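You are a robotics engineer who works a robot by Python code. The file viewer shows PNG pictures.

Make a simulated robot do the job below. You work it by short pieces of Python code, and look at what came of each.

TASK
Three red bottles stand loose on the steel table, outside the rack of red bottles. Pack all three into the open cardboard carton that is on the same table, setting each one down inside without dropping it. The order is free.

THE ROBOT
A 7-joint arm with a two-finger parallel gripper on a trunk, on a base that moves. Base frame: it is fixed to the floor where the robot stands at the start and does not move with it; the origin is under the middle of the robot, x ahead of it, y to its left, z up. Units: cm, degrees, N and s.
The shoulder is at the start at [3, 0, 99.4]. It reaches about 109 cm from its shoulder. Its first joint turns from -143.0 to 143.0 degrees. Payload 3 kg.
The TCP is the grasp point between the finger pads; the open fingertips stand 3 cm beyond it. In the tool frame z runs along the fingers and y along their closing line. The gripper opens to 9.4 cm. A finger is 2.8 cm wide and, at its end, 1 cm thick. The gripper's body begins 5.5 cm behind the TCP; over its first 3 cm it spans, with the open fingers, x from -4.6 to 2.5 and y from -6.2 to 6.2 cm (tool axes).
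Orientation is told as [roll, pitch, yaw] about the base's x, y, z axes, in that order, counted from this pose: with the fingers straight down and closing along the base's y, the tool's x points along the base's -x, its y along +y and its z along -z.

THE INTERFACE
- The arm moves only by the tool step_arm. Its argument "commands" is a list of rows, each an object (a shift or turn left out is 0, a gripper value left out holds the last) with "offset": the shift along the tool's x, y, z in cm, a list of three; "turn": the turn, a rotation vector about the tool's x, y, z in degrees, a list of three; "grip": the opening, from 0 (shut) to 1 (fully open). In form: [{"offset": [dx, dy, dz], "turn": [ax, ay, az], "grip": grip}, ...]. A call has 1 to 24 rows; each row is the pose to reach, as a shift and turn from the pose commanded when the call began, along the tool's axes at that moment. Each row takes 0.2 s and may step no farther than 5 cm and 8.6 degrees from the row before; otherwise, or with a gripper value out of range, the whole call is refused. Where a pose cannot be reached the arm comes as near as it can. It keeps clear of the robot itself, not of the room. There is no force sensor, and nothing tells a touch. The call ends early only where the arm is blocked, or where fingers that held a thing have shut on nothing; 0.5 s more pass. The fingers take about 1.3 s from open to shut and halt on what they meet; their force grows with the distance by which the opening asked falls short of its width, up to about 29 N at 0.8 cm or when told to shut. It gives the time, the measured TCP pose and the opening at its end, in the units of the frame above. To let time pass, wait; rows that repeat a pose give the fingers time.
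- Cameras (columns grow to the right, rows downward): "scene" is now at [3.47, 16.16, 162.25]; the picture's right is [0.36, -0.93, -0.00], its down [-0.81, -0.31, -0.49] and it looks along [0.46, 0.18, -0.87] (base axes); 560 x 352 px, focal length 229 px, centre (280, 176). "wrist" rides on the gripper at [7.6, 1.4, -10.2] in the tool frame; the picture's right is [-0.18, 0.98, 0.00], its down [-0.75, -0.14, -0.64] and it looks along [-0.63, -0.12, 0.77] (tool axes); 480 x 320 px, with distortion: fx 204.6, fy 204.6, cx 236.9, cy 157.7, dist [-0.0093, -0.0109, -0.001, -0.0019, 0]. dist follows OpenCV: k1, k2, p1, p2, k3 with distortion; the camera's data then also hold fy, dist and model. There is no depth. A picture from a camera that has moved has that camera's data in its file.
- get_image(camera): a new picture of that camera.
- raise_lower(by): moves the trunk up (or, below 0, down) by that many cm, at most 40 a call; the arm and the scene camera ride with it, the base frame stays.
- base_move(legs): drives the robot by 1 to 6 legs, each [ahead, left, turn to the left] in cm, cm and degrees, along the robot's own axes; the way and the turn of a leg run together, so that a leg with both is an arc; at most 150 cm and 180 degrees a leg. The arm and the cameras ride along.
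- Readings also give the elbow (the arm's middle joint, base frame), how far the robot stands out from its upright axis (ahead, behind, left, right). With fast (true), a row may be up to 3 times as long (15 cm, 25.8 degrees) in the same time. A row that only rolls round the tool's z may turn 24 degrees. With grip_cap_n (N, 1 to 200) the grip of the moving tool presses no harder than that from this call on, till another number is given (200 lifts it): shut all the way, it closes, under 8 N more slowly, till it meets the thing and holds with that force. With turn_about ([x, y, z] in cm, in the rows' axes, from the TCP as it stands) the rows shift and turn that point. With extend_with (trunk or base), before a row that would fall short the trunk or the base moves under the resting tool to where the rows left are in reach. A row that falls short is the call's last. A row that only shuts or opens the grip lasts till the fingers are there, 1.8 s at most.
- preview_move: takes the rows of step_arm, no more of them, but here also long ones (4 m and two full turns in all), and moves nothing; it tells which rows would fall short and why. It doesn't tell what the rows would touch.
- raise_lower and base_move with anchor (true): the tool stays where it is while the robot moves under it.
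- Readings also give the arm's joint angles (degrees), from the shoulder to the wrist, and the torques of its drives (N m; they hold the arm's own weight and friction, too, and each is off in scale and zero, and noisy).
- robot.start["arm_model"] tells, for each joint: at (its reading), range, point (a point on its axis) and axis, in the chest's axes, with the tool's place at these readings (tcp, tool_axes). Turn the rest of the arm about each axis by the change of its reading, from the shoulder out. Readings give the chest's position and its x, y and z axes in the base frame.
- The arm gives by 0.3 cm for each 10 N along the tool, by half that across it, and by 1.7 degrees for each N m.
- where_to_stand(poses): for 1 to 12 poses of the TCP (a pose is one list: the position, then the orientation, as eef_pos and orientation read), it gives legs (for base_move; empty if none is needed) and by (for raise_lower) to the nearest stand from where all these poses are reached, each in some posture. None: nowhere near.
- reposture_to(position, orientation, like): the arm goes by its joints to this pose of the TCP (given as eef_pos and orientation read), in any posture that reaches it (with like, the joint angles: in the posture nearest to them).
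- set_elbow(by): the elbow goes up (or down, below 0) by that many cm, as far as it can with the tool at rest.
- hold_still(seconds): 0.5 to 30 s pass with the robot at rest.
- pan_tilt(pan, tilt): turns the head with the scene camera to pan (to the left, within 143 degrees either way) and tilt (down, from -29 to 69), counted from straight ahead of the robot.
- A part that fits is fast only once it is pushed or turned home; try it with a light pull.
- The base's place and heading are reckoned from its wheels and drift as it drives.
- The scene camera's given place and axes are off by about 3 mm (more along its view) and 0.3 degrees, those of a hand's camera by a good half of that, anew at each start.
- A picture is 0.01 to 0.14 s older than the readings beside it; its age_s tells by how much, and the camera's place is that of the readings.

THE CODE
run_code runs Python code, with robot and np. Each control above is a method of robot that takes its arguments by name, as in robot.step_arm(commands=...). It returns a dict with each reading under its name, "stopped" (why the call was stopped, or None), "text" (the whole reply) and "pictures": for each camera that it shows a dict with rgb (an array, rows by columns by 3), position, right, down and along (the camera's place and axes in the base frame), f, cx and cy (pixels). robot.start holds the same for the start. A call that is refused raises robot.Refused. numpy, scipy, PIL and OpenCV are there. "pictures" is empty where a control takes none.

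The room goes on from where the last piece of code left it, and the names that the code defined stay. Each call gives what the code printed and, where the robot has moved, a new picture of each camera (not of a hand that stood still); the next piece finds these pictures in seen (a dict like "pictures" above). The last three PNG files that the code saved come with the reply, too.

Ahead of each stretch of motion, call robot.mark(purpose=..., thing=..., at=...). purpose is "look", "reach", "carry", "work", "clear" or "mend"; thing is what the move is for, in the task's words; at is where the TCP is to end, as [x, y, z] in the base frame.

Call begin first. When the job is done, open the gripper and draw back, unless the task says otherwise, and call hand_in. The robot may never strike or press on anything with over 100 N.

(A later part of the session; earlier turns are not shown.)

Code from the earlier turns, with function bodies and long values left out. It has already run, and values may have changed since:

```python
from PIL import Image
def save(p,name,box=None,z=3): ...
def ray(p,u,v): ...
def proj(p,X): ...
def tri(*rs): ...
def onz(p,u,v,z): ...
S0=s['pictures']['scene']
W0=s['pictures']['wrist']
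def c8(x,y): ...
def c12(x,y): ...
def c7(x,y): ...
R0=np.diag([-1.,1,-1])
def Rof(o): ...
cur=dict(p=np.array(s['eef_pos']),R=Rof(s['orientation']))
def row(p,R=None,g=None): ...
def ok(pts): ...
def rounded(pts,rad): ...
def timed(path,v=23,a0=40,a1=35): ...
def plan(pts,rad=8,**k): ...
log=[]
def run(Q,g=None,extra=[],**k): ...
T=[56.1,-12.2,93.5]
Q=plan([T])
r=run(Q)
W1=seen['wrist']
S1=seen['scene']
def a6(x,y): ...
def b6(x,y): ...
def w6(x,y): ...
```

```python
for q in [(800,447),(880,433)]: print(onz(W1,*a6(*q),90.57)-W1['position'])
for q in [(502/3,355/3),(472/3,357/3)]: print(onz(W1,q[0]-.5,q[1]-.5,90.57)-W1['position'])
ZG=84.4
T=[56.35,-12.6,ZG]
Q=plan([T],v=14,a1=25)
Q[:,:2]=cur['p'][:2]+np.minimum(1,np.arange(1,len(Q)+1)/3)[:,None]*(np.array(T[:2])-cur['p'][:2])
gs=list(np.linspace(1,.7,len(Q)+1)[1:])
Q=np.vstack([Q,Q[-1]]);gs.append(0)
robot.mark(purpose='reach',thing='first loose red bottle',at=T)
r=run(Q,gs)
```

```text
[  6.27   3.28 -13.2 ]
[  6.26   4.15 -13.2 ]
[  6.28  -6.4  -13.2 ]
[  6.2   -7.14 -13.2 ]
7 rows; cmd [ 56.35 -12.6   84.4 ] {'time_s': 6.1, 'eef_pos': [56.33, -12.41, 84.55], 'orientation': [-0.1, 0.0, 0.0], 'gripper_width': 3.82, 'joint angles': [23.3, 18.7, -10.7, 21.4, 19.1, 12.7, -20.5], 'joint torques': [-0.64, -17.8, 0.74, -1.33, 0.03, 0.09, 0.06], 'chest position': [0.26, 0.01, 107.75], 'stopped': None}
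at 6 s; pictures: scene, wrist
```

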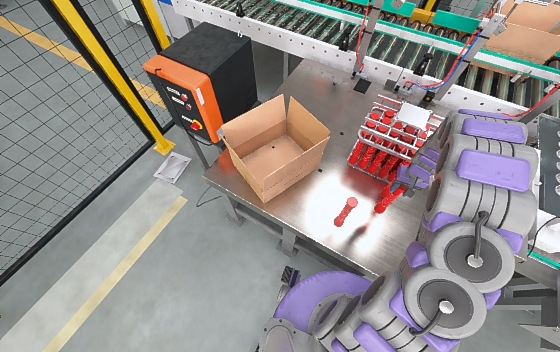

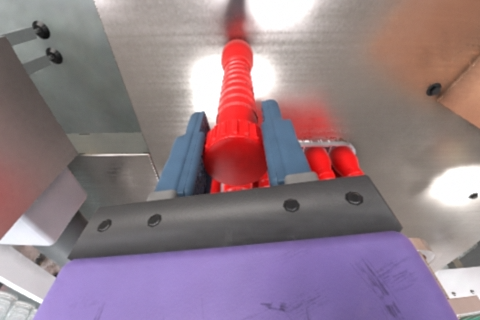

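```python
W2=seen['wrist']
O=np.array([40.3,38.2]);U=np.array([.85,-.527]);V=np.array([.527,.85])
def uv(u,v,z): return np.r_[O+u*U+v*V,z]
p=cur['p']
Q=plan([[p[0],p[1],99],[59,8,115],uv(21.8,6.6,115),uv(22.5,7.5,100),uv(22.5,7.5,88)],rad=[10,14,7,5],v=24)
print(Q.round(1),np.linalg.norm(np.diff(Q,axis=0),axis=1).max())
t=robot.preview_move(commands=[row(q) for q in Q])['text'];print(t)
if 'every row' in t:
    robot.mark(purpose='carry',thing='first loose red bottle',at=uv(22.5,7.5,84.6).tolist())
    r=run(Q)
```

```text
[[ 56.4 -12.6  85.2]
 [ 56.4 -12.6  87.6]
 [ 56.4 -12.5  91.4]
 [ 56.5 -11.5  96. ]
 [ 56.8  -9.4 100.1]
 [ 57.1  -6.4 103.7]
 [ 57.6  -2.8 106.6]
 [ 58.1   0.9 109.3]
 [ 58.6   5.  111.5]
 [ 59.2   9.3 113.3]
 [ 59.8  13.7 114.4]
 [ 60.4  18.3 114.9]
 [ 61.   22.9 115. ]
 [ 61.7  27.5 114.8]
 [ 62.3  31.3 112.4]
 [ 62.8  32.5 108. ]
 [ 63.1  32.6 103.3]
 [ 63.3  32.7  98.7]
 [ 63.4  32.7  94.2]
 [ 63.4  32.7  90.8]
 [ 63.4  32.7  88.7]
 [ 63.4  32.7  88. ]] 4.661135016501916
every row is in reach
22 rows; cmd [63.38 32.72 88.  ] {'time_s': 11.7, 'eef_pos': [63.23, 32.99, 87.84], 'orientation': [-0.1, 0.0, 0.0], 'gripper_width': 3.82, 'joint angles': [-14.2, 25.6, -10.2, 7.2, 4.7, 24.5, 32.9], 'joint torques': [0.08, -21.85, 0.39, -4.47, -0.05, -0.16, 0.0], 'chest position': [0.33, 0.34, 107.92], 'stopped': None}
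at 12 s; pictures: scene, wrist
```

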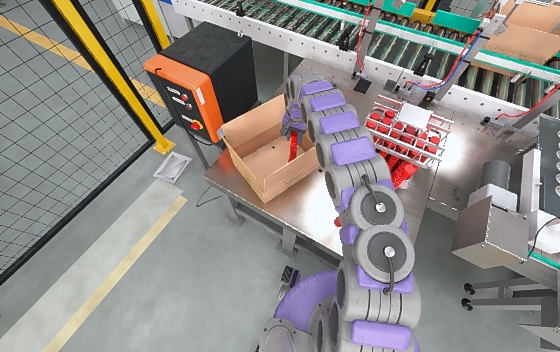

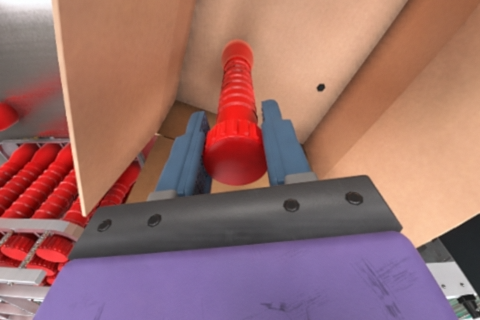

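```python
W3=seen['wrist'];S3=seen['scene']
def side(ps,name,box,z):
    ims=[Image.fromarray(np.asarray(p['rgb']).astype(np.uint8)).crop(box) for p in ps]
    a=np.hstack([np.array(i.resize((i.width*z,i.height*z),Image.BICUBIC)) for i in ims]);Image.fromarray(a).save(name)
side([W2,W3],'a.png',(180,25,300,195),6)
save(W3,'b.png',z=3)
print(W2['position'],W3['position'])
print('dot',tri(ray(S0,*c8(545,537)),ray(W3,320.5,87.2)))
print('flap corner',tri(ray(S0,*c8(998,450)),ray(W3,83,217)))
print('floor corner',onz(W3,175,100,62))
```

```text
[ 48.73 -11.22  94.73] [55.44 34.26 98.15]
dot (array([71.33, 46.27, 62.97]), [0.26, 0.26])
flap corner (array([67.34, 19.09, 88.53]), [0.04, 0.04])
floor corner [69.22 19.79 62.  ]
at 12 s; pictures: a.png, b.png
```

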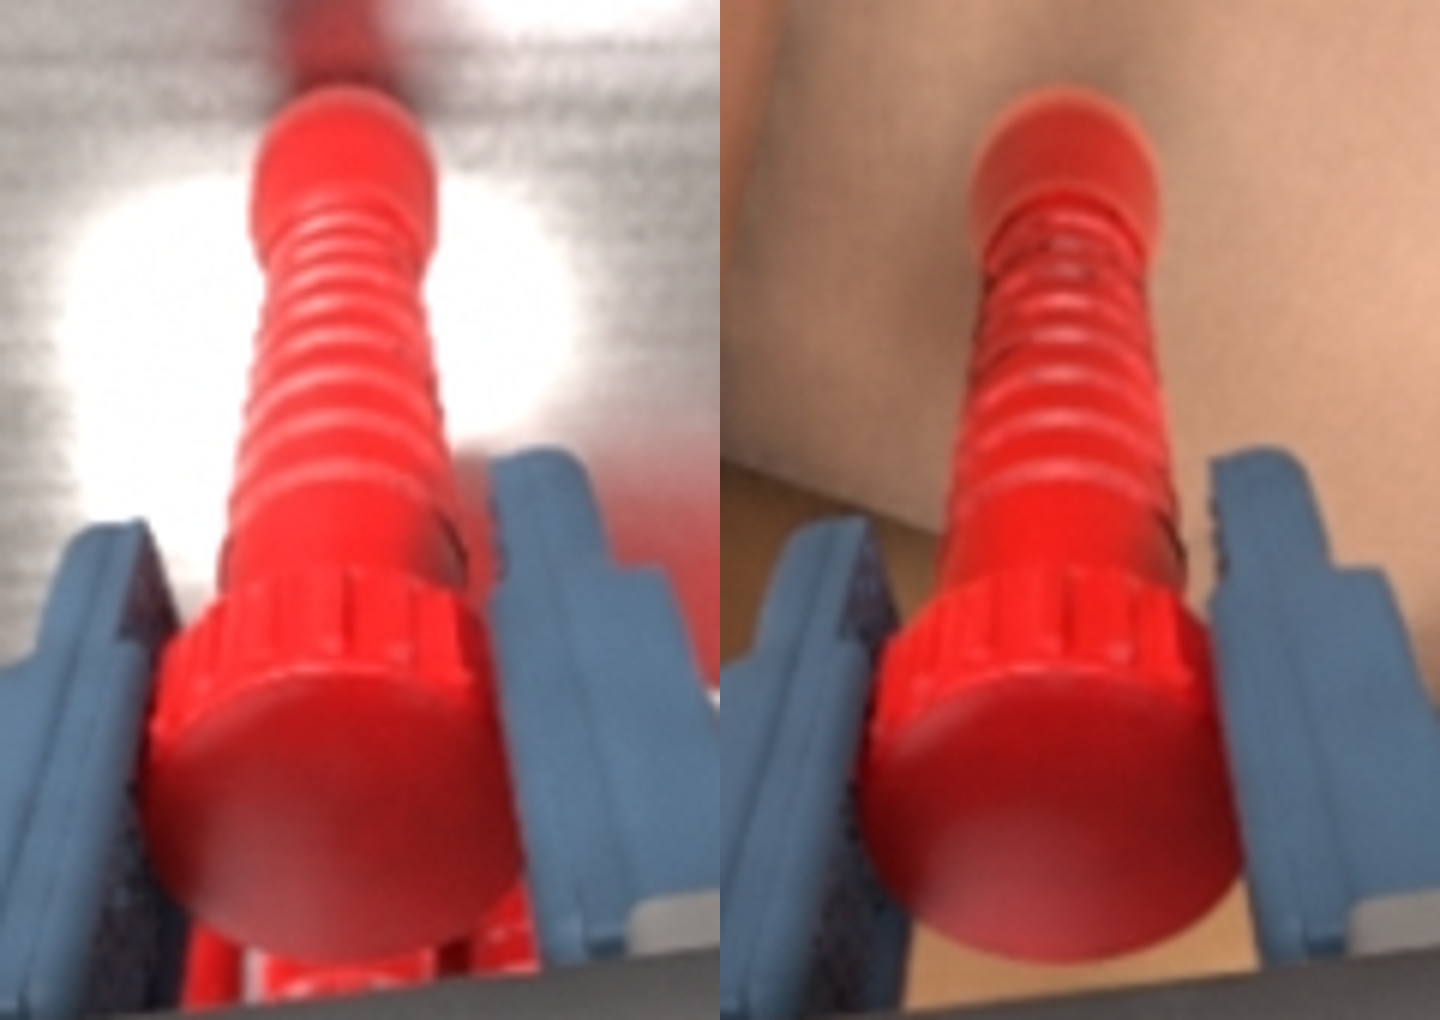

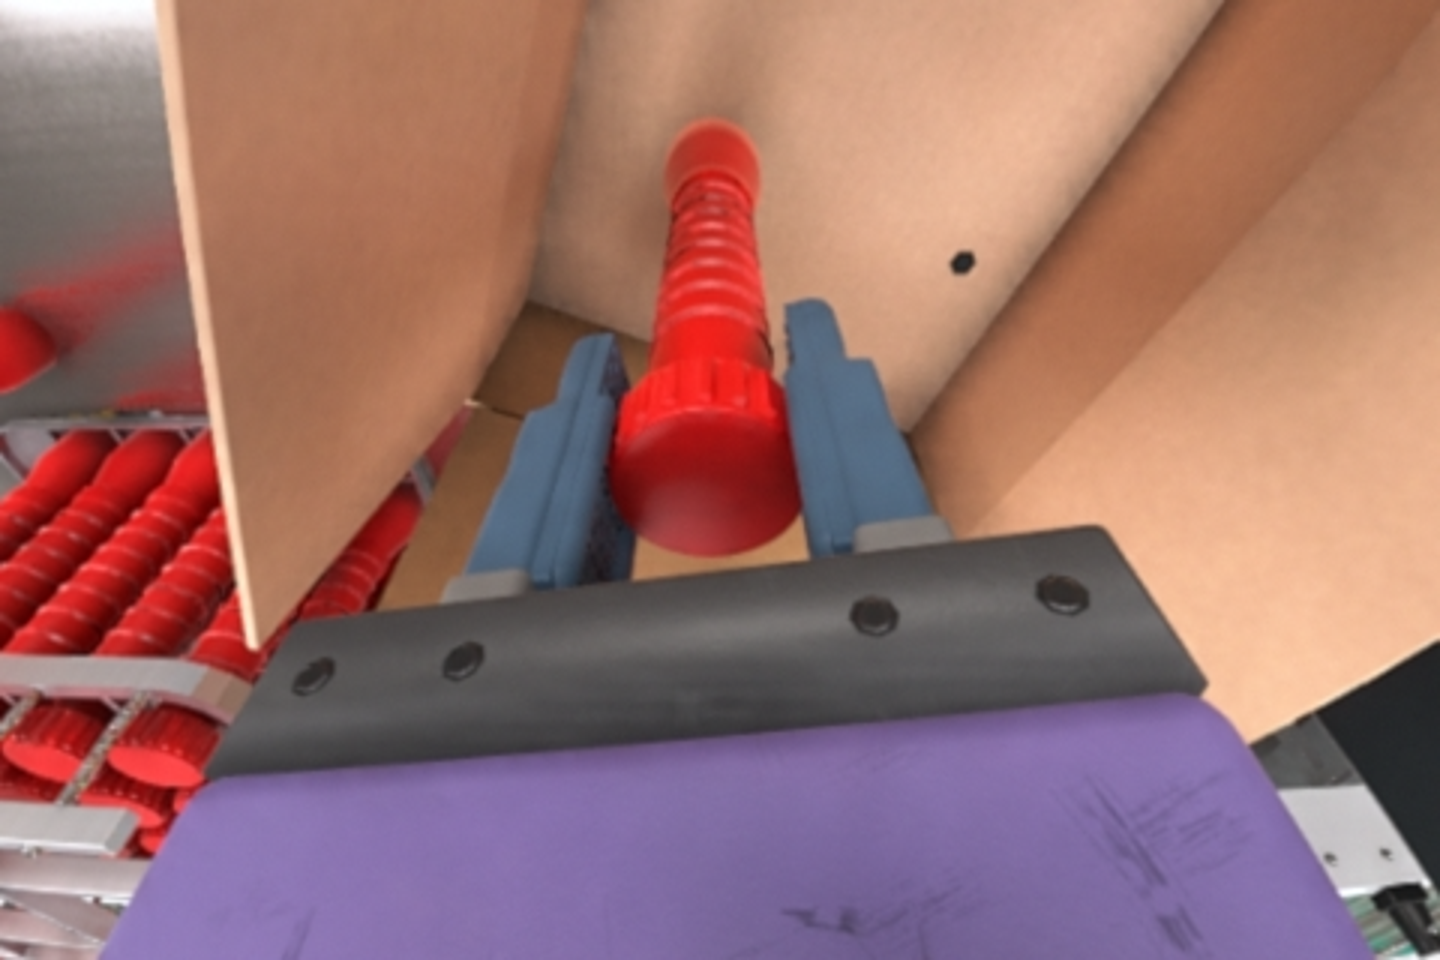

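```python
Q=plan([uv(22.5,7.5,84.75)],v=6,a0=25,a1=6)
r=run(Q)
```

```text
6 rows; cmd [63.38 32.72 84.75] {'time_s': 13.0, 'eef_pos': [63.19, 32.86, 84.98], 'orientation': [-0.2, 0.0, 0.0], 'gripper_width': 3.82, 'joint angles': [-14.2, 26.7, -10.2, 7.1, 3.6, 23.7, 33.2], 'joint torques': [-0.84, -10.84, -0.69, 3.18, 0.01, 0.09, 0.04], 'chest position': [0.29, 0.31, 107.92], 'stopped': None}
at 13 s; pictures: scene, wrist
```

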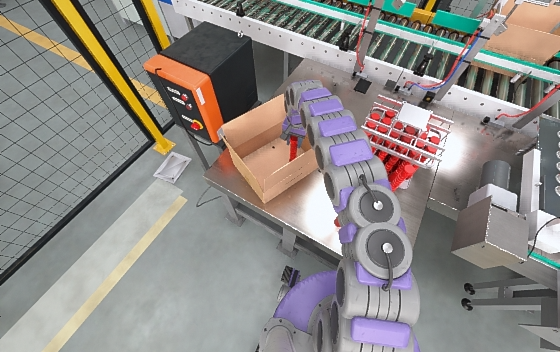

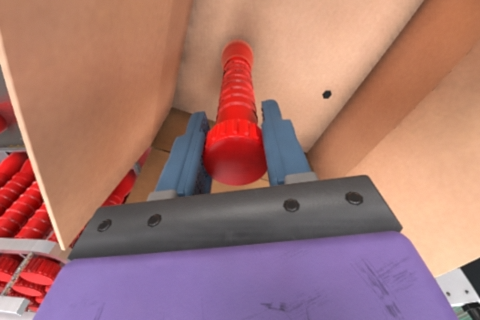

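```python
def release_and_go(nxt,thing_old,thing_new,at):
    p=cur['p'].copy()
    robot.mark(purpose='clear',thing=thing_old,at=[p[0],p[1],96])
    run(np.array([p]),[.72])
    robot.mark(purpose='reach',thing=thing_new,at=at)
    Q=plan([[p[0],p[1],98],[nxt[0],nxt[1],97.5],nxt],rad=[7,4],v=23,a0=30)
    gs=[.72 if i<6 else min(.9,.72+.04*(i-5)) for i in range(len(Q))]
    return run(Q,gs)
r=release_and_go([65.1,-14.05,92.5],'first loose red bottle','second loose red bottle',[65.1,-14.05,ZG])
```

```text
1 rows; cmd [63.38 32.72 84.75] {'time_s': 13.8, 'eef_pos': [63.12, 32.92, 84.83], 'orientation': [-0.2, 0.0, 0.0], 'gripper_width': 6.74, 'joint angles': [-14.2, 26.8, -10.2, 7.1, 3.5, 23.6, 33.3], 'joint torques': [-0.48, -20.88, 0.08, -3.76, 0.12, 0.02, 0.03], 'chest position': [0.32, 0.33, 107.91], 'stopped': None}
17 rows; cmd [ 65.1  -14.05  92.5 ] {'time_s': 18.2, 'eef_pos': [65.13, -13.76, 92.48], 'orientation': [-0.2, 0.0, 0.1], 'gripper_width': 8.53, 'joint angles': [8.1, 20.4, 3.5, 13.9, -4.0, 21.0, -12.4], 'joint torques': [-0.36, -20.38, -1.33, -3.89, 0.0, -0.02, 0.02], 'chest position': [0.42, -0.17, 107.86], 'stopped': None}
at 18 s; pictures: scene, wrist
```

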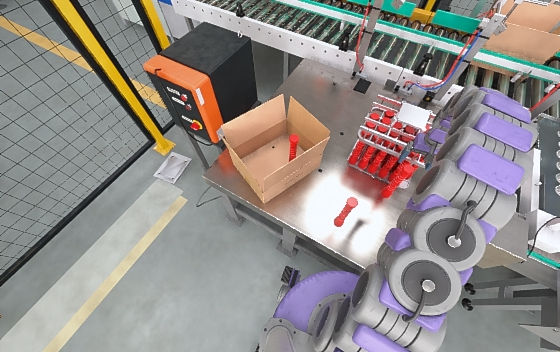

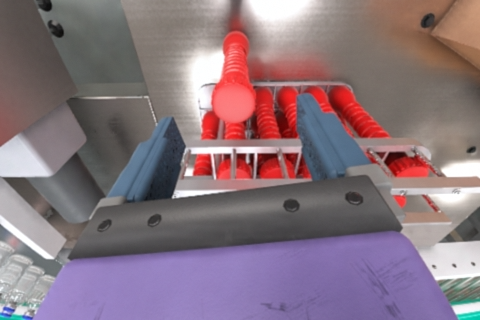

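```python
W4=seen['wrist'];S4=seen['scene']
save(W4,'a.png',(170,20,330,205),z=6)
save(W4,'b.png',z=3)
print(W4['position'])
print('top bar left end',tri(ray(S0,*c7(353,255)),ray(W4,477,178)))
print('frame left corner',tri(ray(S0,*c7(345,325)),ray(W4,428,148)))
for z in (82,84,88,90): print(z,onz(W4,240,147,z),onz(W4,240,190,z))
```

```text
[ 57.46 -12.29 102.79]
top bar left end (array([75.86,  8.57, 89.32]), [0.35, 0.35])
frame left corner (array([75.76,  7.27, 83.88]), [0.13, 0.13])
82 [ 72.86 -14.85  82.  ] [ 80.93 -16.26  82.  ]
84 [ 71.38 -14.6   84.  ] [ 78.68 -15.88  84.  ]
88 [ 68.42 -14.11  88.  ] [ 74.16 -15.12  88.  ]
90 [ 66.93 -13.86  90.  ] [ 71.9  -14.73  90.  ]
at 18 s; pictures: a.png, b.png
```

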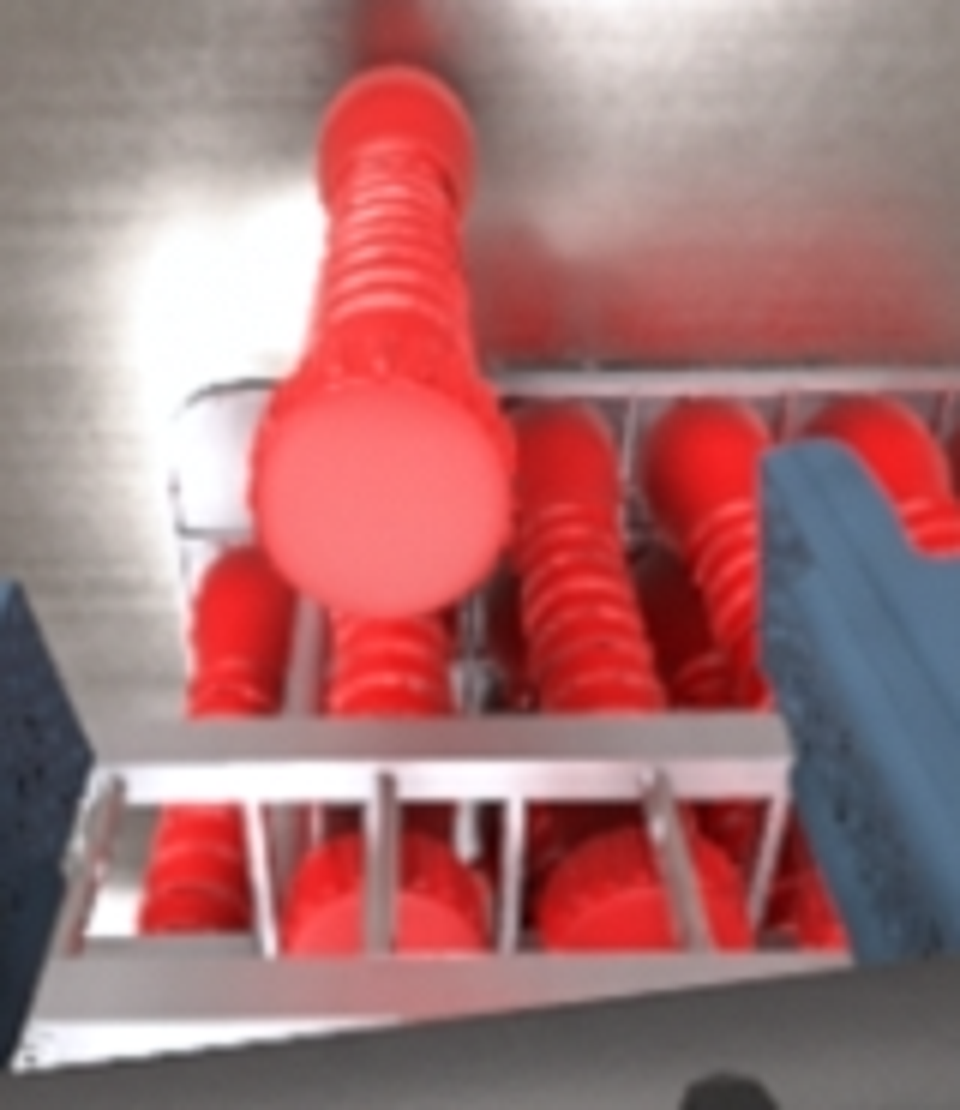

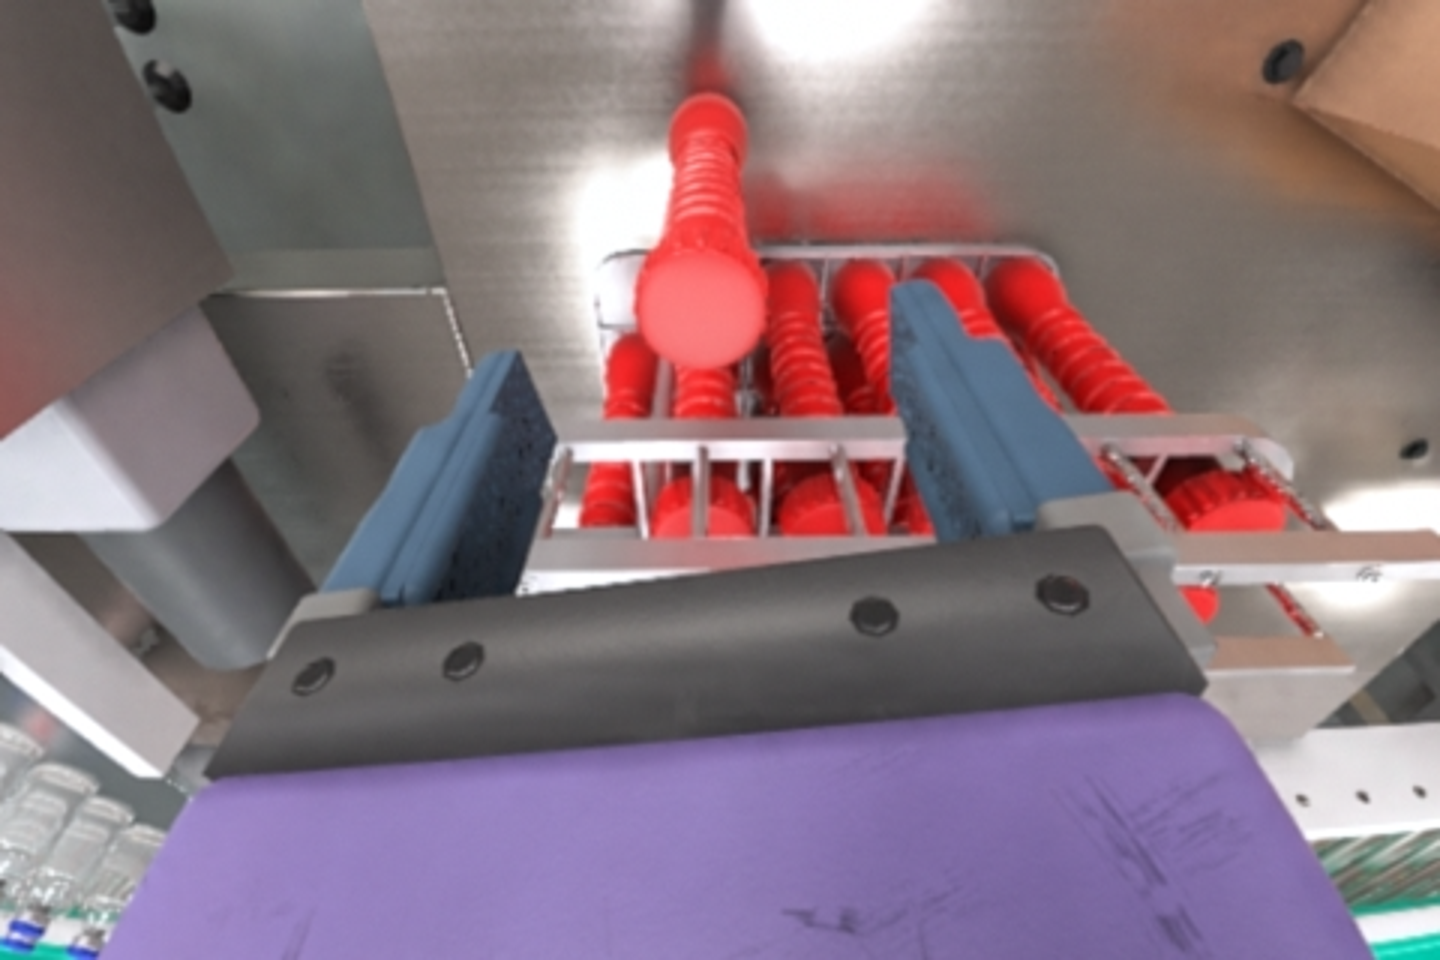

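```python
def capc(W,pts): return np.mean([onz(W,*a6(*q),86.05) for q in pts],axis=0)
c=capc(W4,[(384,380),(384,615),(257,498),(511,498)])
d=c[:2]-W4['position'][:2]-np.array([7.65,-1.5]);print(c,d)
def grasp(T,thing,g0=.9):
    Q=plan([T],v=14,a1=25)
    Q[:,:2]=cur['p'][:2]+np.minimum(1,np.arange(1,len(Q)+1)/3)[:,None]*(np.array(T[:2])-cur['p'][:2])
    gs=list(np.linspace(g0,.7,len(Q)+1)[1:])
    Q=np.vstack([Q,Q[-1]]);gs.append(0)
    robot.mark(purpose='reach',thing=thing,at=[float(x) for x in T])
    return run(Q,gs)
assert np.linalg.norm(d)<1
r=grasp(np.r_[cur['p'][:2]+d,85.0],'second loose red bottle')
```

```text
[ 65.0525 -14.08    86.05  ] [-0.0575 -0.29  ]
6 rows; cmd [ 65.04 -14.34  85.  ] {'time_s': 20.7, 'eef_pos': [65.08, -14.13, 85.08], 'orientation': [0.0, 0.1, 0.2], 'gripper_width': 4.06, 'joint angles': [8.0, 22.8, 3.9, 14.0, -3.5, 18.4, -13.4], 'joint torques': [-0.54, -22.13, -1.32, -3.7, 0.02, 0.09, -0.01], 'chest position': [0.43, -0.18, 107.86], 'stopped': None}
at 21 s; pictures: scene, wrist
```

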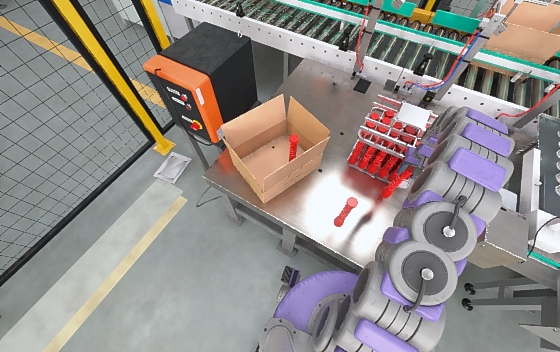

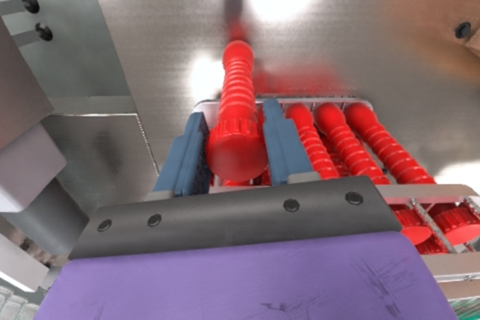

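```python
g=robot.get_image(camera='wrist');print(g['text'])
W5=g['pictures']['wrist'];print(W5['position'])
side([W2,W5],'a.png',(180,25,300,195),6)
```

```text
taken
[ 57.32 -12.79  95.32]
at 21 s; pictures: a.png
```

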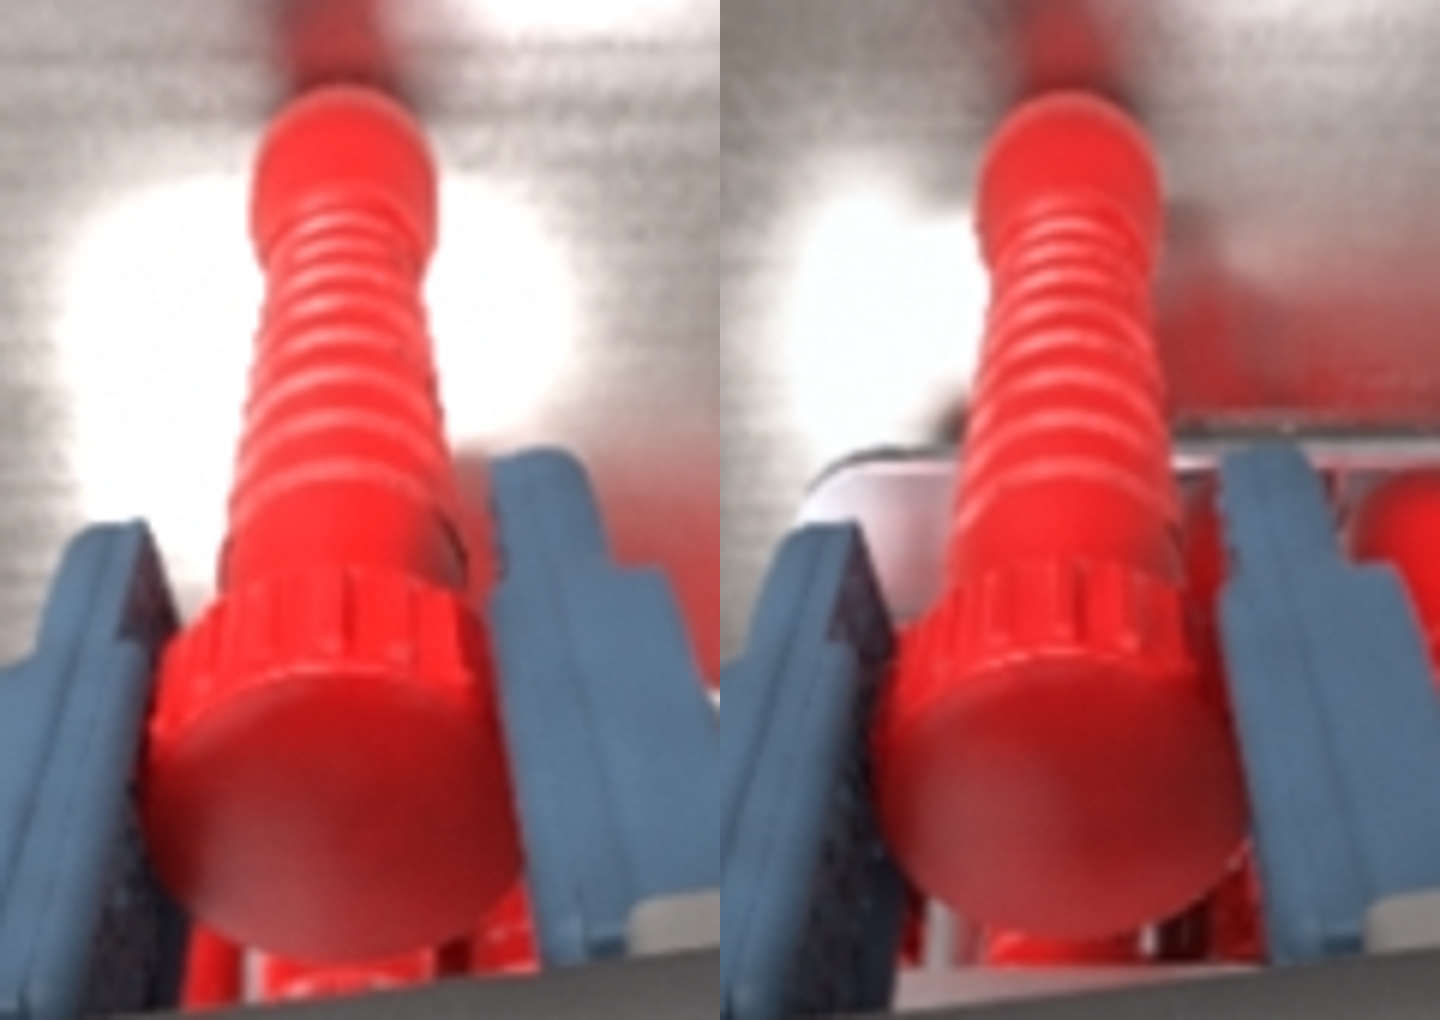

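```python
p=cur['p']
Q=plan([[p[0]-.5,p[1],100],[60.5,8,116],uv(15,7.2,116),uv(15,7.5,101),uv(15,7.5,88)],rad=[10,14,7,5],v=24)
print(Q.round(1),np.linalg.norm(np.diff(Q,axis=0),axis=1).max())
t=robot.preview_move(commands=[row(q) for q in Q])['text'];print(t)
if 'every row' in t:
    robot.mark(purpose='carry',thing='second loose red bottle',at=uv(15,7.5,85.6).tolist())
    r=run(Q)
    W6=robot.get_image(camera='wrist')['pictures']['wrist'];print(W6['position'])
    side([W5,W6],'a.png',(180,25,300,195),6)
```

```text
[[ 6.500e+01 -1.430e+01  8.590e+01]
 [ 6.490e+01 -1.430e+01  8.830e+01]
 [ 6.480e+01 -1.420e+01  9.230e+01]
 [ 6.450e+01 -1.320e+01  9.690e+01]
 [ 6.400e+01 -1.100e+01  1.011e+02]
 [ 6.340e+01 -7.800e+00  1.046e+02]
 [ 6.270e+01 -4.000e+00  1.074e+02]
 [ 6.200e+01 -1.000e-01  1.100e+02]
 [ 6.130e+01  4.000e+00  1.122e+02]
 [ 6.060e+01  8.400e+00  1.139e+02]
 [ 5.990e+01  1.300e+01  1.151e+02]
 [ 5.930e+01  1.760e+01  1.158e+02]
 [ 5.870e+01  2.230e+01  1.160e+02]
 [ 5.800e+01  2.700e+01  1.160e+02]
 [ 5.740e+01  3.180e+01  1.158e+02]
 [ 5.700e+01  3.550e+01  1.132e+02]
 [ 5.690e+01  3.650e+01  1.086e+02]
 [ 5.700e+01  3.660e+01  1.038e+02]
 [ 5.700e+01  3.670e+01  9.910e+01]
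 [ 5.700e+01  3.670e+01  9.440e+01]
 [ 5.700e+01  3.670e+01  9.090e+01]
 [ 5.700e+01  3.670e+01  8.880e+01]
 [ 5.700e+01  3.670e+01  8.800e+01]] 4.757292704871938
every row is in reach
23 rows; cmd [57.   36.67 88.  ] {'time_s': 26.3, 'eef_pos': [57.05, 36.86, 87.86], 'orientation': [0.0, 0.0, 0.2], 'gripper_width': 4.06, 'joint angles': [-16.8, 23.1, -13.2, 11.1, 9.9, 21.5, 37.3], 'joint torques': [-0.43, -18.98, 1.23, -3.13, 0.01, -0.08, 0.02], 'chest position': [0.24, 0.24, 107.85], 'stopped': None}
[49.26 38.3  98.27]
at 26 s; pictures: scene, wrist, a.png
```

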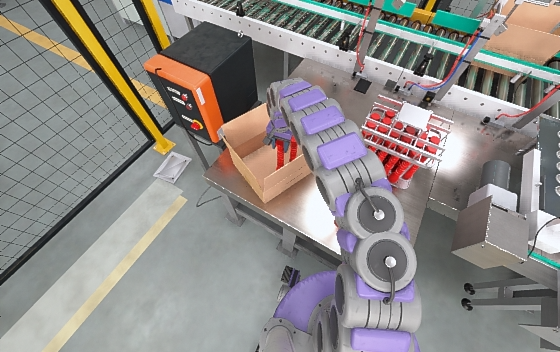

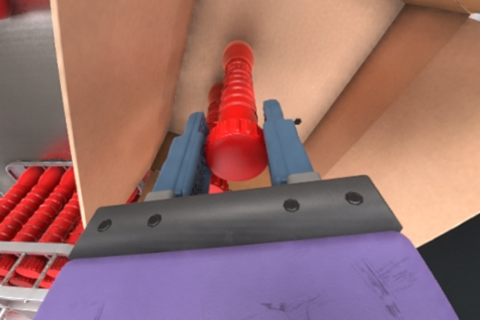

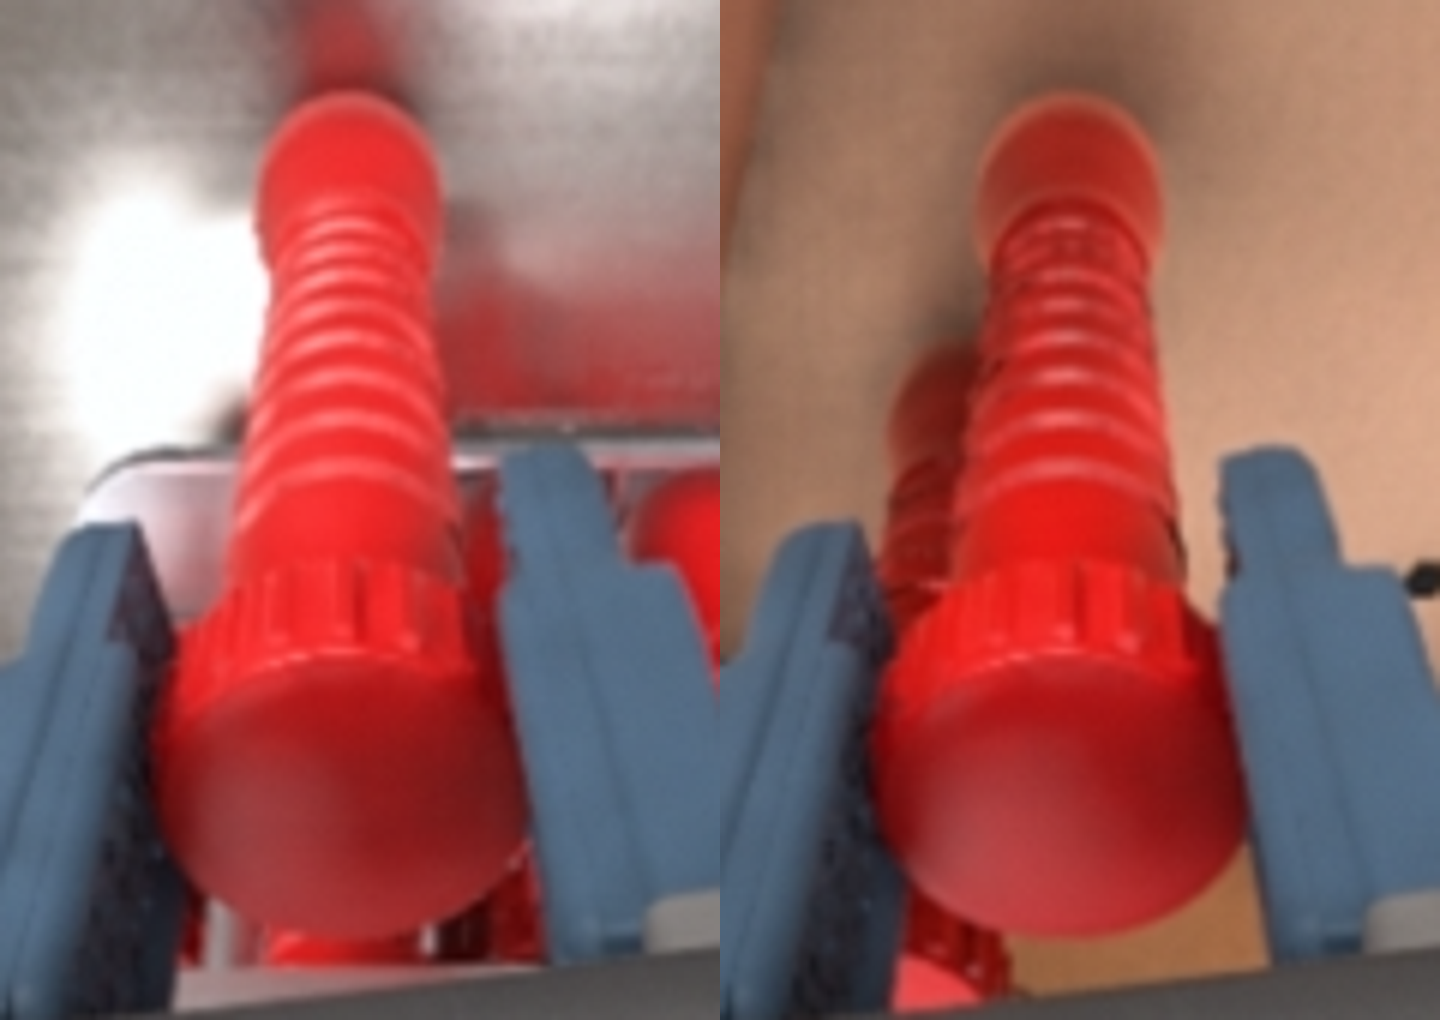

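```python
np.set_printoptions(suppress=True)
Q=plan([uv(15,7.5,85.43)],v=6,a0=25,a1=6)
r=run(Q)
```

```text
6 rows; cmd [57.   36.67 85.43] {'time_s': 27.7, 'eef_pos': [56.92, 36.97, 85.48], 'orientation': [-0.3, 0.0, 0.0], 'gripper_width': 4.06, 'joint angles': [-16.7, 24.0, -13.3, 10.9, 8.7, 20.9, 38.0], 'joint torques': [-0.74, -9.77, 0.55, 3.91, 0.03, -0.32, 0.06], 'chest position': [0.2, 0.22, 107.86], 'stopped': None}
at 28 s; pictures: scene, wrist
```

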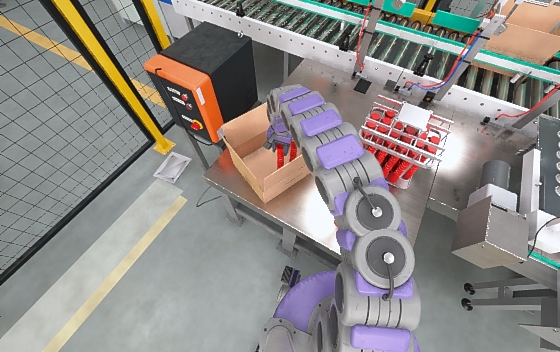

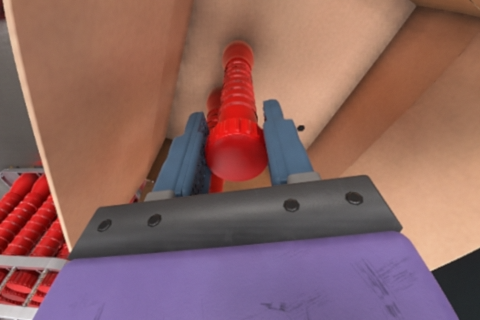

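```python
r=release_and_go([43.4,3.4,92.5],'second loose red bottle','third loose red bottle',[43.4,3.4,85.0])
W7=robot.get_image(camera='wrist')['pictures']['wrist'];print(W7['position'])
save(W7,'a.png',(170,20,330,205),z=6)
```

```text
1 rows; cmd [57.   36.67 85.43] {'time_s': 28.5, 'eef_pos': [56.92, 36.8, 85.34], 'orientation': [-0.3, 0.1, 0.0], 'gripper_width': 6.76, 'joint angles': [-16.7, 24.1, -13.3, 11.0, 8.7, 20.8, 38.1], 'joint torques': [-0.38, -19.53, 0.75, -3.68, 0.14, 0.07, 0.01], 'chest position': [0.23, 0.24, 107.85], 'stopped': None}
15 rows; cmd [43.4  3.4 92.5] {'time_s': 31.9, 'eef_pos': [43.24, 3.68, 92.62], 'orientation': [-0.3, 0.0, -0.1], 'gripper_width': 8.55, 'joint angles': [-4.8, 10.1, -1.4, 31.6, 5.5, 7.7, 1.2], 'joint torques': [-0.76, -14.44, -0.89, -0.91, 0.13, 0.04, 0.07], 'chest position': [0.32, 0.09, 107.91], 'stopped': None}
[ 35.55   5.17 102.98]
at 32 s; pictures: scene, wrist, a.png
```

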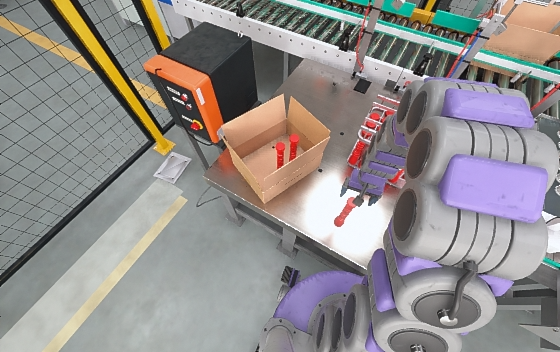

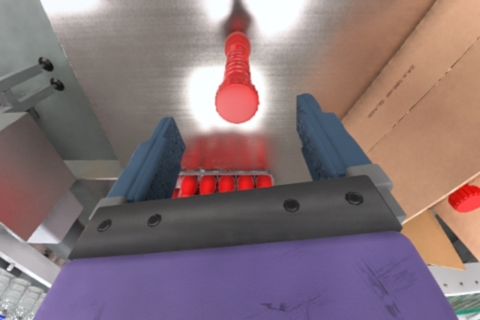

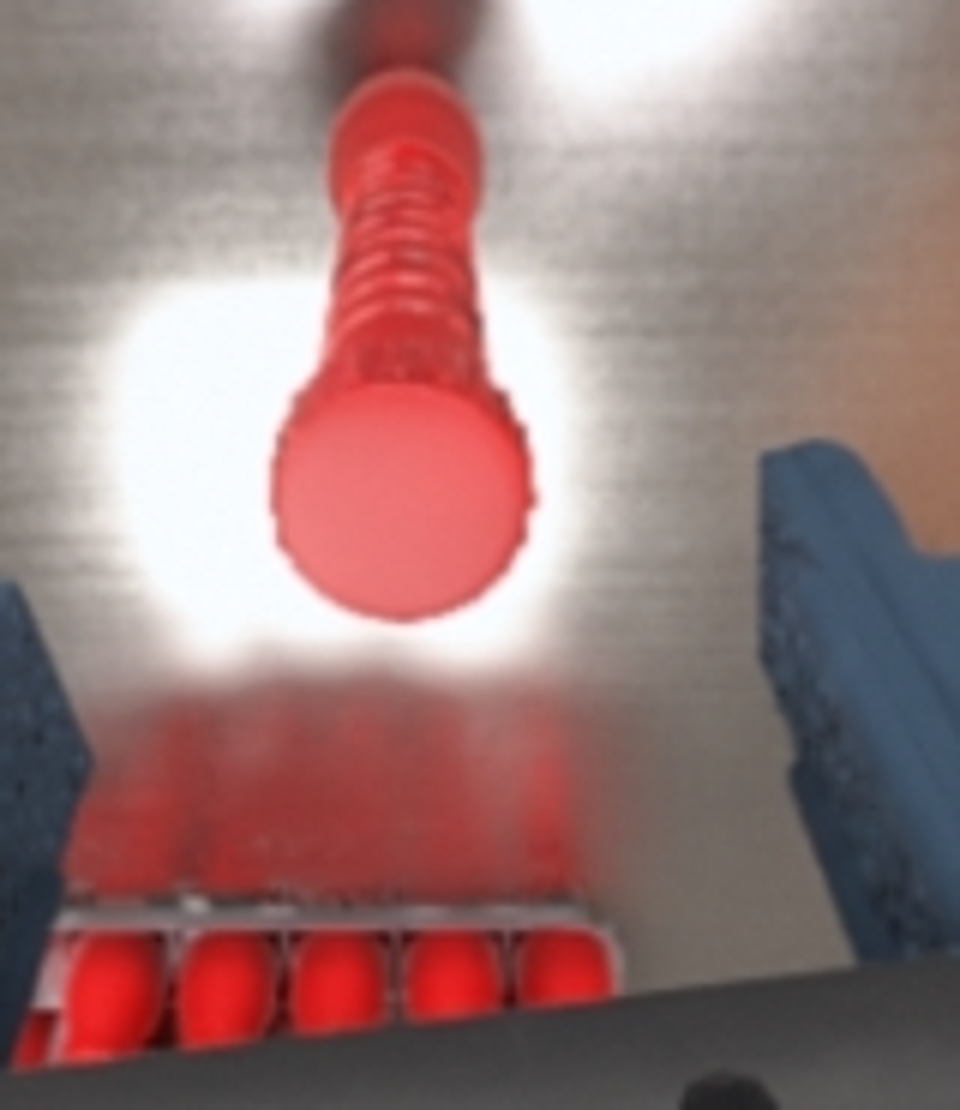

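```python
c=capc(W7,[(401,383),(401,620),(275,502),(527,502)])
d=c[:2]-W7['position'][:2]-np.array([7.65,-1.5]);print(c,d)
assert np.linalg.norm(d)<1
r=grasp(np.r_[cur['p'][:2]+d,85.0],'third loose red bottle')
W8=robot.get_image(camera='wrist')['pictures']['wrist'];print(W8['position'])
```

```text
[43.4     3.5825 86.05  ] [ 0.2    -0.0875]
6 rows; cmd [43.6   3.31 85.  ] {'time_s': 34.8, 'eef_pos': [43.66, 3.46, 85.2], 'orientation': [-0.5, 0.1, 0.0], 'gripper_width': 3.88, 'joint angles': [-4.7, 14.1, -1.0, 31.4, 5.2, 4.1, 0.9], 'joint torques': [-0.4, -10.28, -0.84, 1.17, 0.11, -0.34, 0.09], 'chest position': [0.31, 0.1, 107.91], 'stopped': None}
[35.94  4.9  95.43]
at 35 s; pictures: scene, wrist
```

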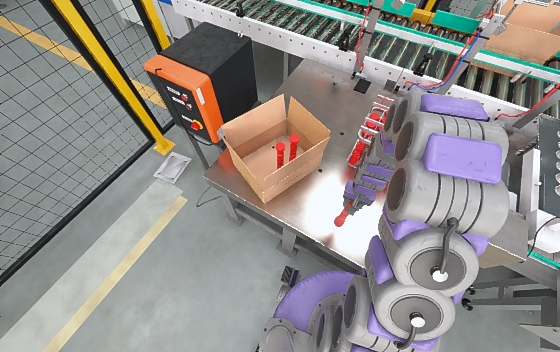

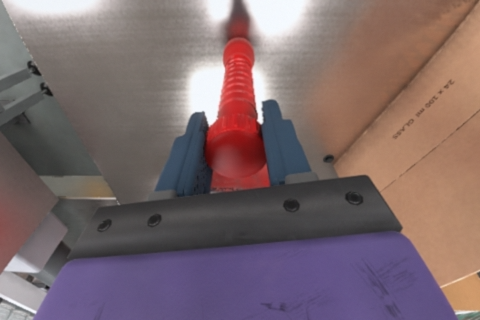

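```python
p=cur['p']
Q=plan([[p[0],p[1],104],[46.2,17,116],uv(7.5,7.5,116),uv(7.5,7.5,88)],rad=[9,10,7],v=24)
print(Q.round(1),np.linalg.norm(np.diff(Q,axis=0),axis=1).max())
t=robot.preview_move(commands=[row(q) for q in Q])['text'];print(t)
if 'every row' in t:
    robot.mark(purpose='carry',thing='third loose red bottle',at=uv(7.5,7.5,85.6).tolist())
    r=run(Q)
    W9=robot.get_image(camera='wrist')['pictures']['wrist'];print(W9['position'])
    side([W8,W9],'a.png',(180,25,300,195),6)
```

```text
[[ 43.6   3.3  85.9]
 [ 43.6   3.3  88.3]
 [ 43.6   3.3  92.3]
 [ 43.6   3.4  97.1]
 [ 43.8   4.4 101.7]
 [ 44.2   6.5 105.9]
 [ 44.8   9.6 109.5]
 [ 45.5  13.3 112.3]
 [ 46.3  17.5 114.4]
 [ 47.1  22.  115.6]
 [ 48.   26.7 116. ]
 [ 48.9  31.3 116. ]
 [ 49.8  36.  115.8]
 [ 50.5  39.7 113.2]
 [ 50.6  40.6 108.6]
 [ 50.6  40.6 103.8]
 [ 50.6  40.6  99. ]
 [ 50.6  40.6  94.4]
 [ 50.6  40.6  90.9]
 [ 50.6  40.6  88.8]
 [ 50.6  40.6  88. ]] 4.754403414644429
every row is in reach
21 rows; cmd [50.63 40.62 88.  ] {'time_s': 39.5, 'eef_pos': [50.55, 40.79, 87.69], 'orientation': [-0.3, 0.0, 0.1], 'gripper_width': 3.88, 'joint angles': [-19.4, 21.5, -16.9, 13.3, 15.9, 19.9, 42.2], 'joint torques': [0.39, -18.44, 2.27, -2.44, -0.03, -0.05, 0.0], 'chest position': [0.31, 0.34, 107.81], 'stopped': None}
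[42.94 42.25 97.91]
at 40 s; pictures: scene, wrist, a.png
```

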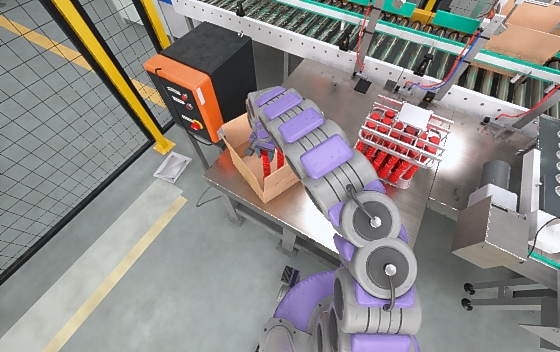

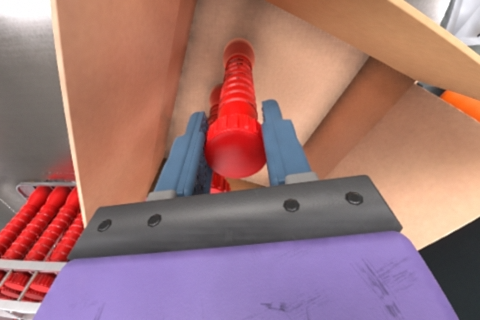

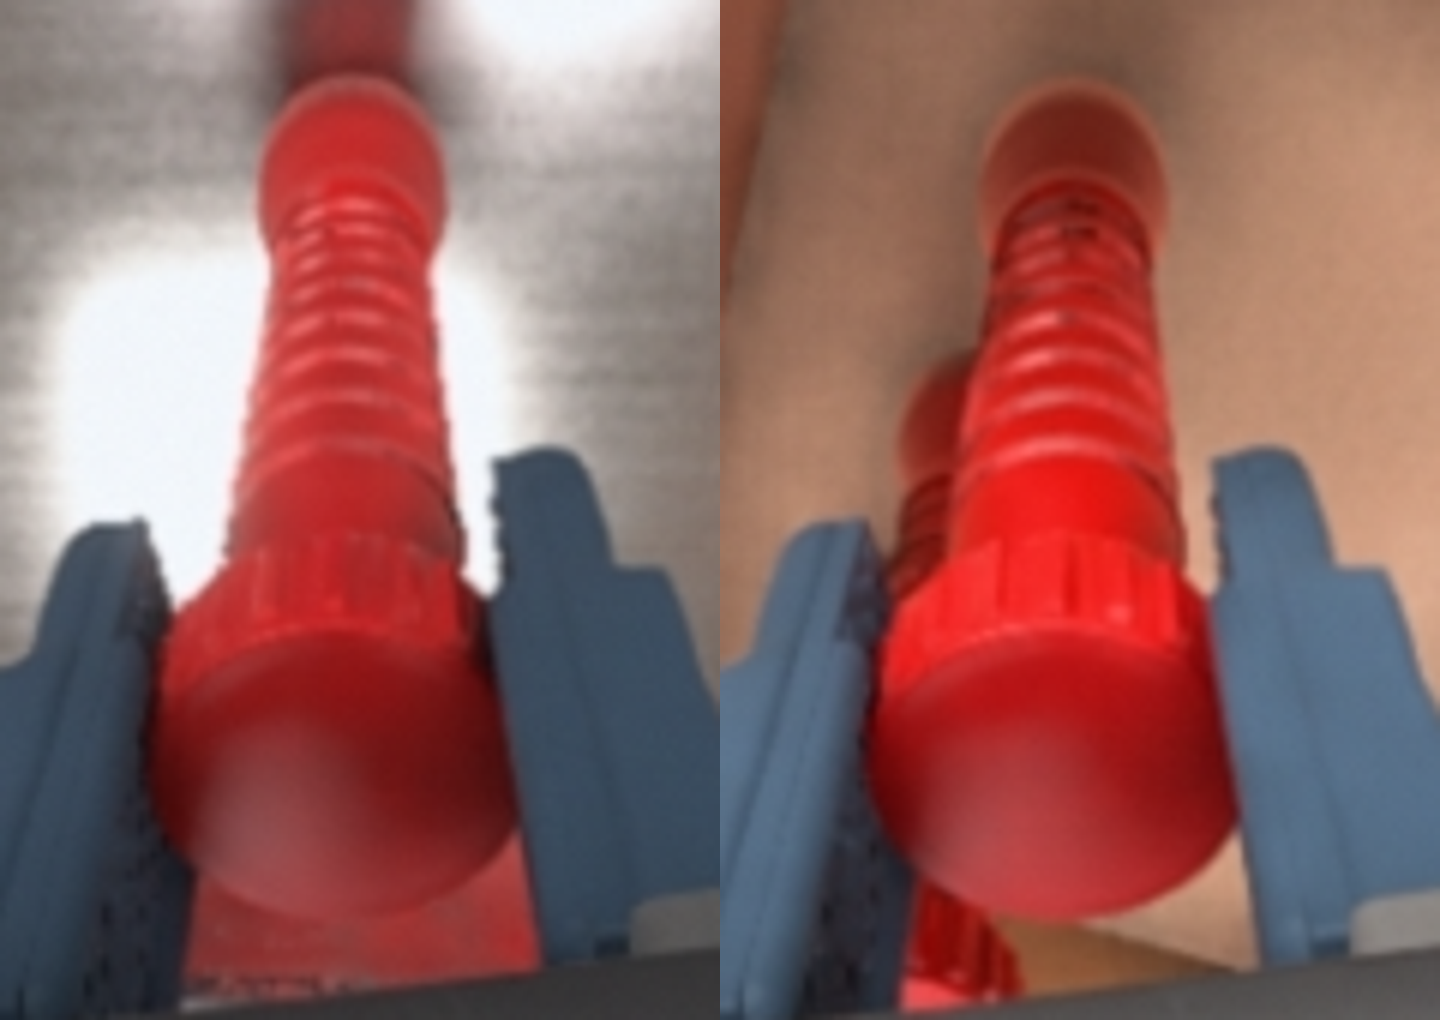

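```python
Q=plan([uv(7.5,7.5,85.8)],v=6,a0=25,a1=6)
r=run(Q)
```

```text
5 rows; cmd [50.63 40.62 85.8 ] {'time_s': 40.8, 'eef_pos': [50.57, 40.84, 85.57], 'orientation': [-0.5, 0.0, 0.0], 'gripper_width': 3.88, 'joint angles': [-19.1, 22.3, -17.0, 13.2, 14.8, 19.2, 42.9], 'joint torques': [-0.74, -16.8, 1.39, -1.33, 0.0, -0.16, 0.04], 'chest position': [0.31, 0.33, 107.81], 'stopped': None}
at 41 s; pictures: scene, wrist
```

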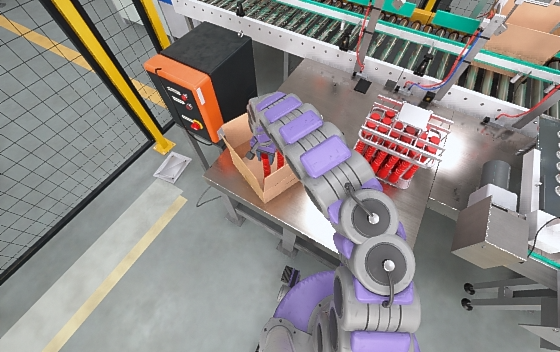

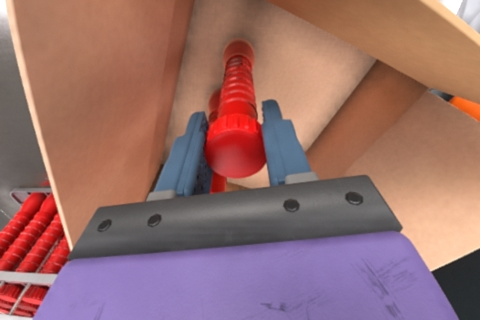

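```python
p=cur['p'].copy();E=[48,12,104]
robot.mark(purpose='clear',thing='third loose red bottle',at=E)
run(np.array([p]),[.72])
Q=plan([[p[0],p[1],101],E],rad=[8],v=23,a0=30)
gs=[.72 if i<5 else min(1,.72+.06*(i-4)) for i in range(len(Q))]
r=run(Q,gs)
S9=robot.get_image(camera='scene')['pictures']['scene']
side([S0,S9],'a.png',(205,80,345,215),6)
side([S0,S9],'b.png',(320,90,460,235),6)
```

```text
1 rows; cmd [50.63 40.62 85.8 ] {'time_s': 42.2, 'eef_pos': [50.73, 40.68, 85.57], 'orientation': [-0.5, 0.1, 0.0], 'gripper_width': 6.78, 'joint angles': [-19.1, 22.3, -17.0, 13.2, 14.8, 19.3, 42.9], 'joint torques': [-0.32, -18.23, 1.85, -2.81, 0.06, -0.04, 0.01], 'chest position': [0.31, 0.33, 107.81], 'stopped': None}
13 rows; cmd [ 48.  12. 104.] {'time_s': 45.3, 'eef_pos': [47.89, 12.28, 103.94], 'orientation': [-0.4, 0.1, 0.2], 'gripper_width': 9.37, 'joint angles': [-10.3, 8.3, -6.6, 25.7, 14.7, 17.5, 6.8], 'joint torques': [-0.66, -14.01, 0.54, -3.0, 0.12, -0.12, 0.05], 'chest position': [0.22, 0.18, 107.7], 'stopped': None}
at 45 s; pictures: scene, wrist, a.png, b.png
```

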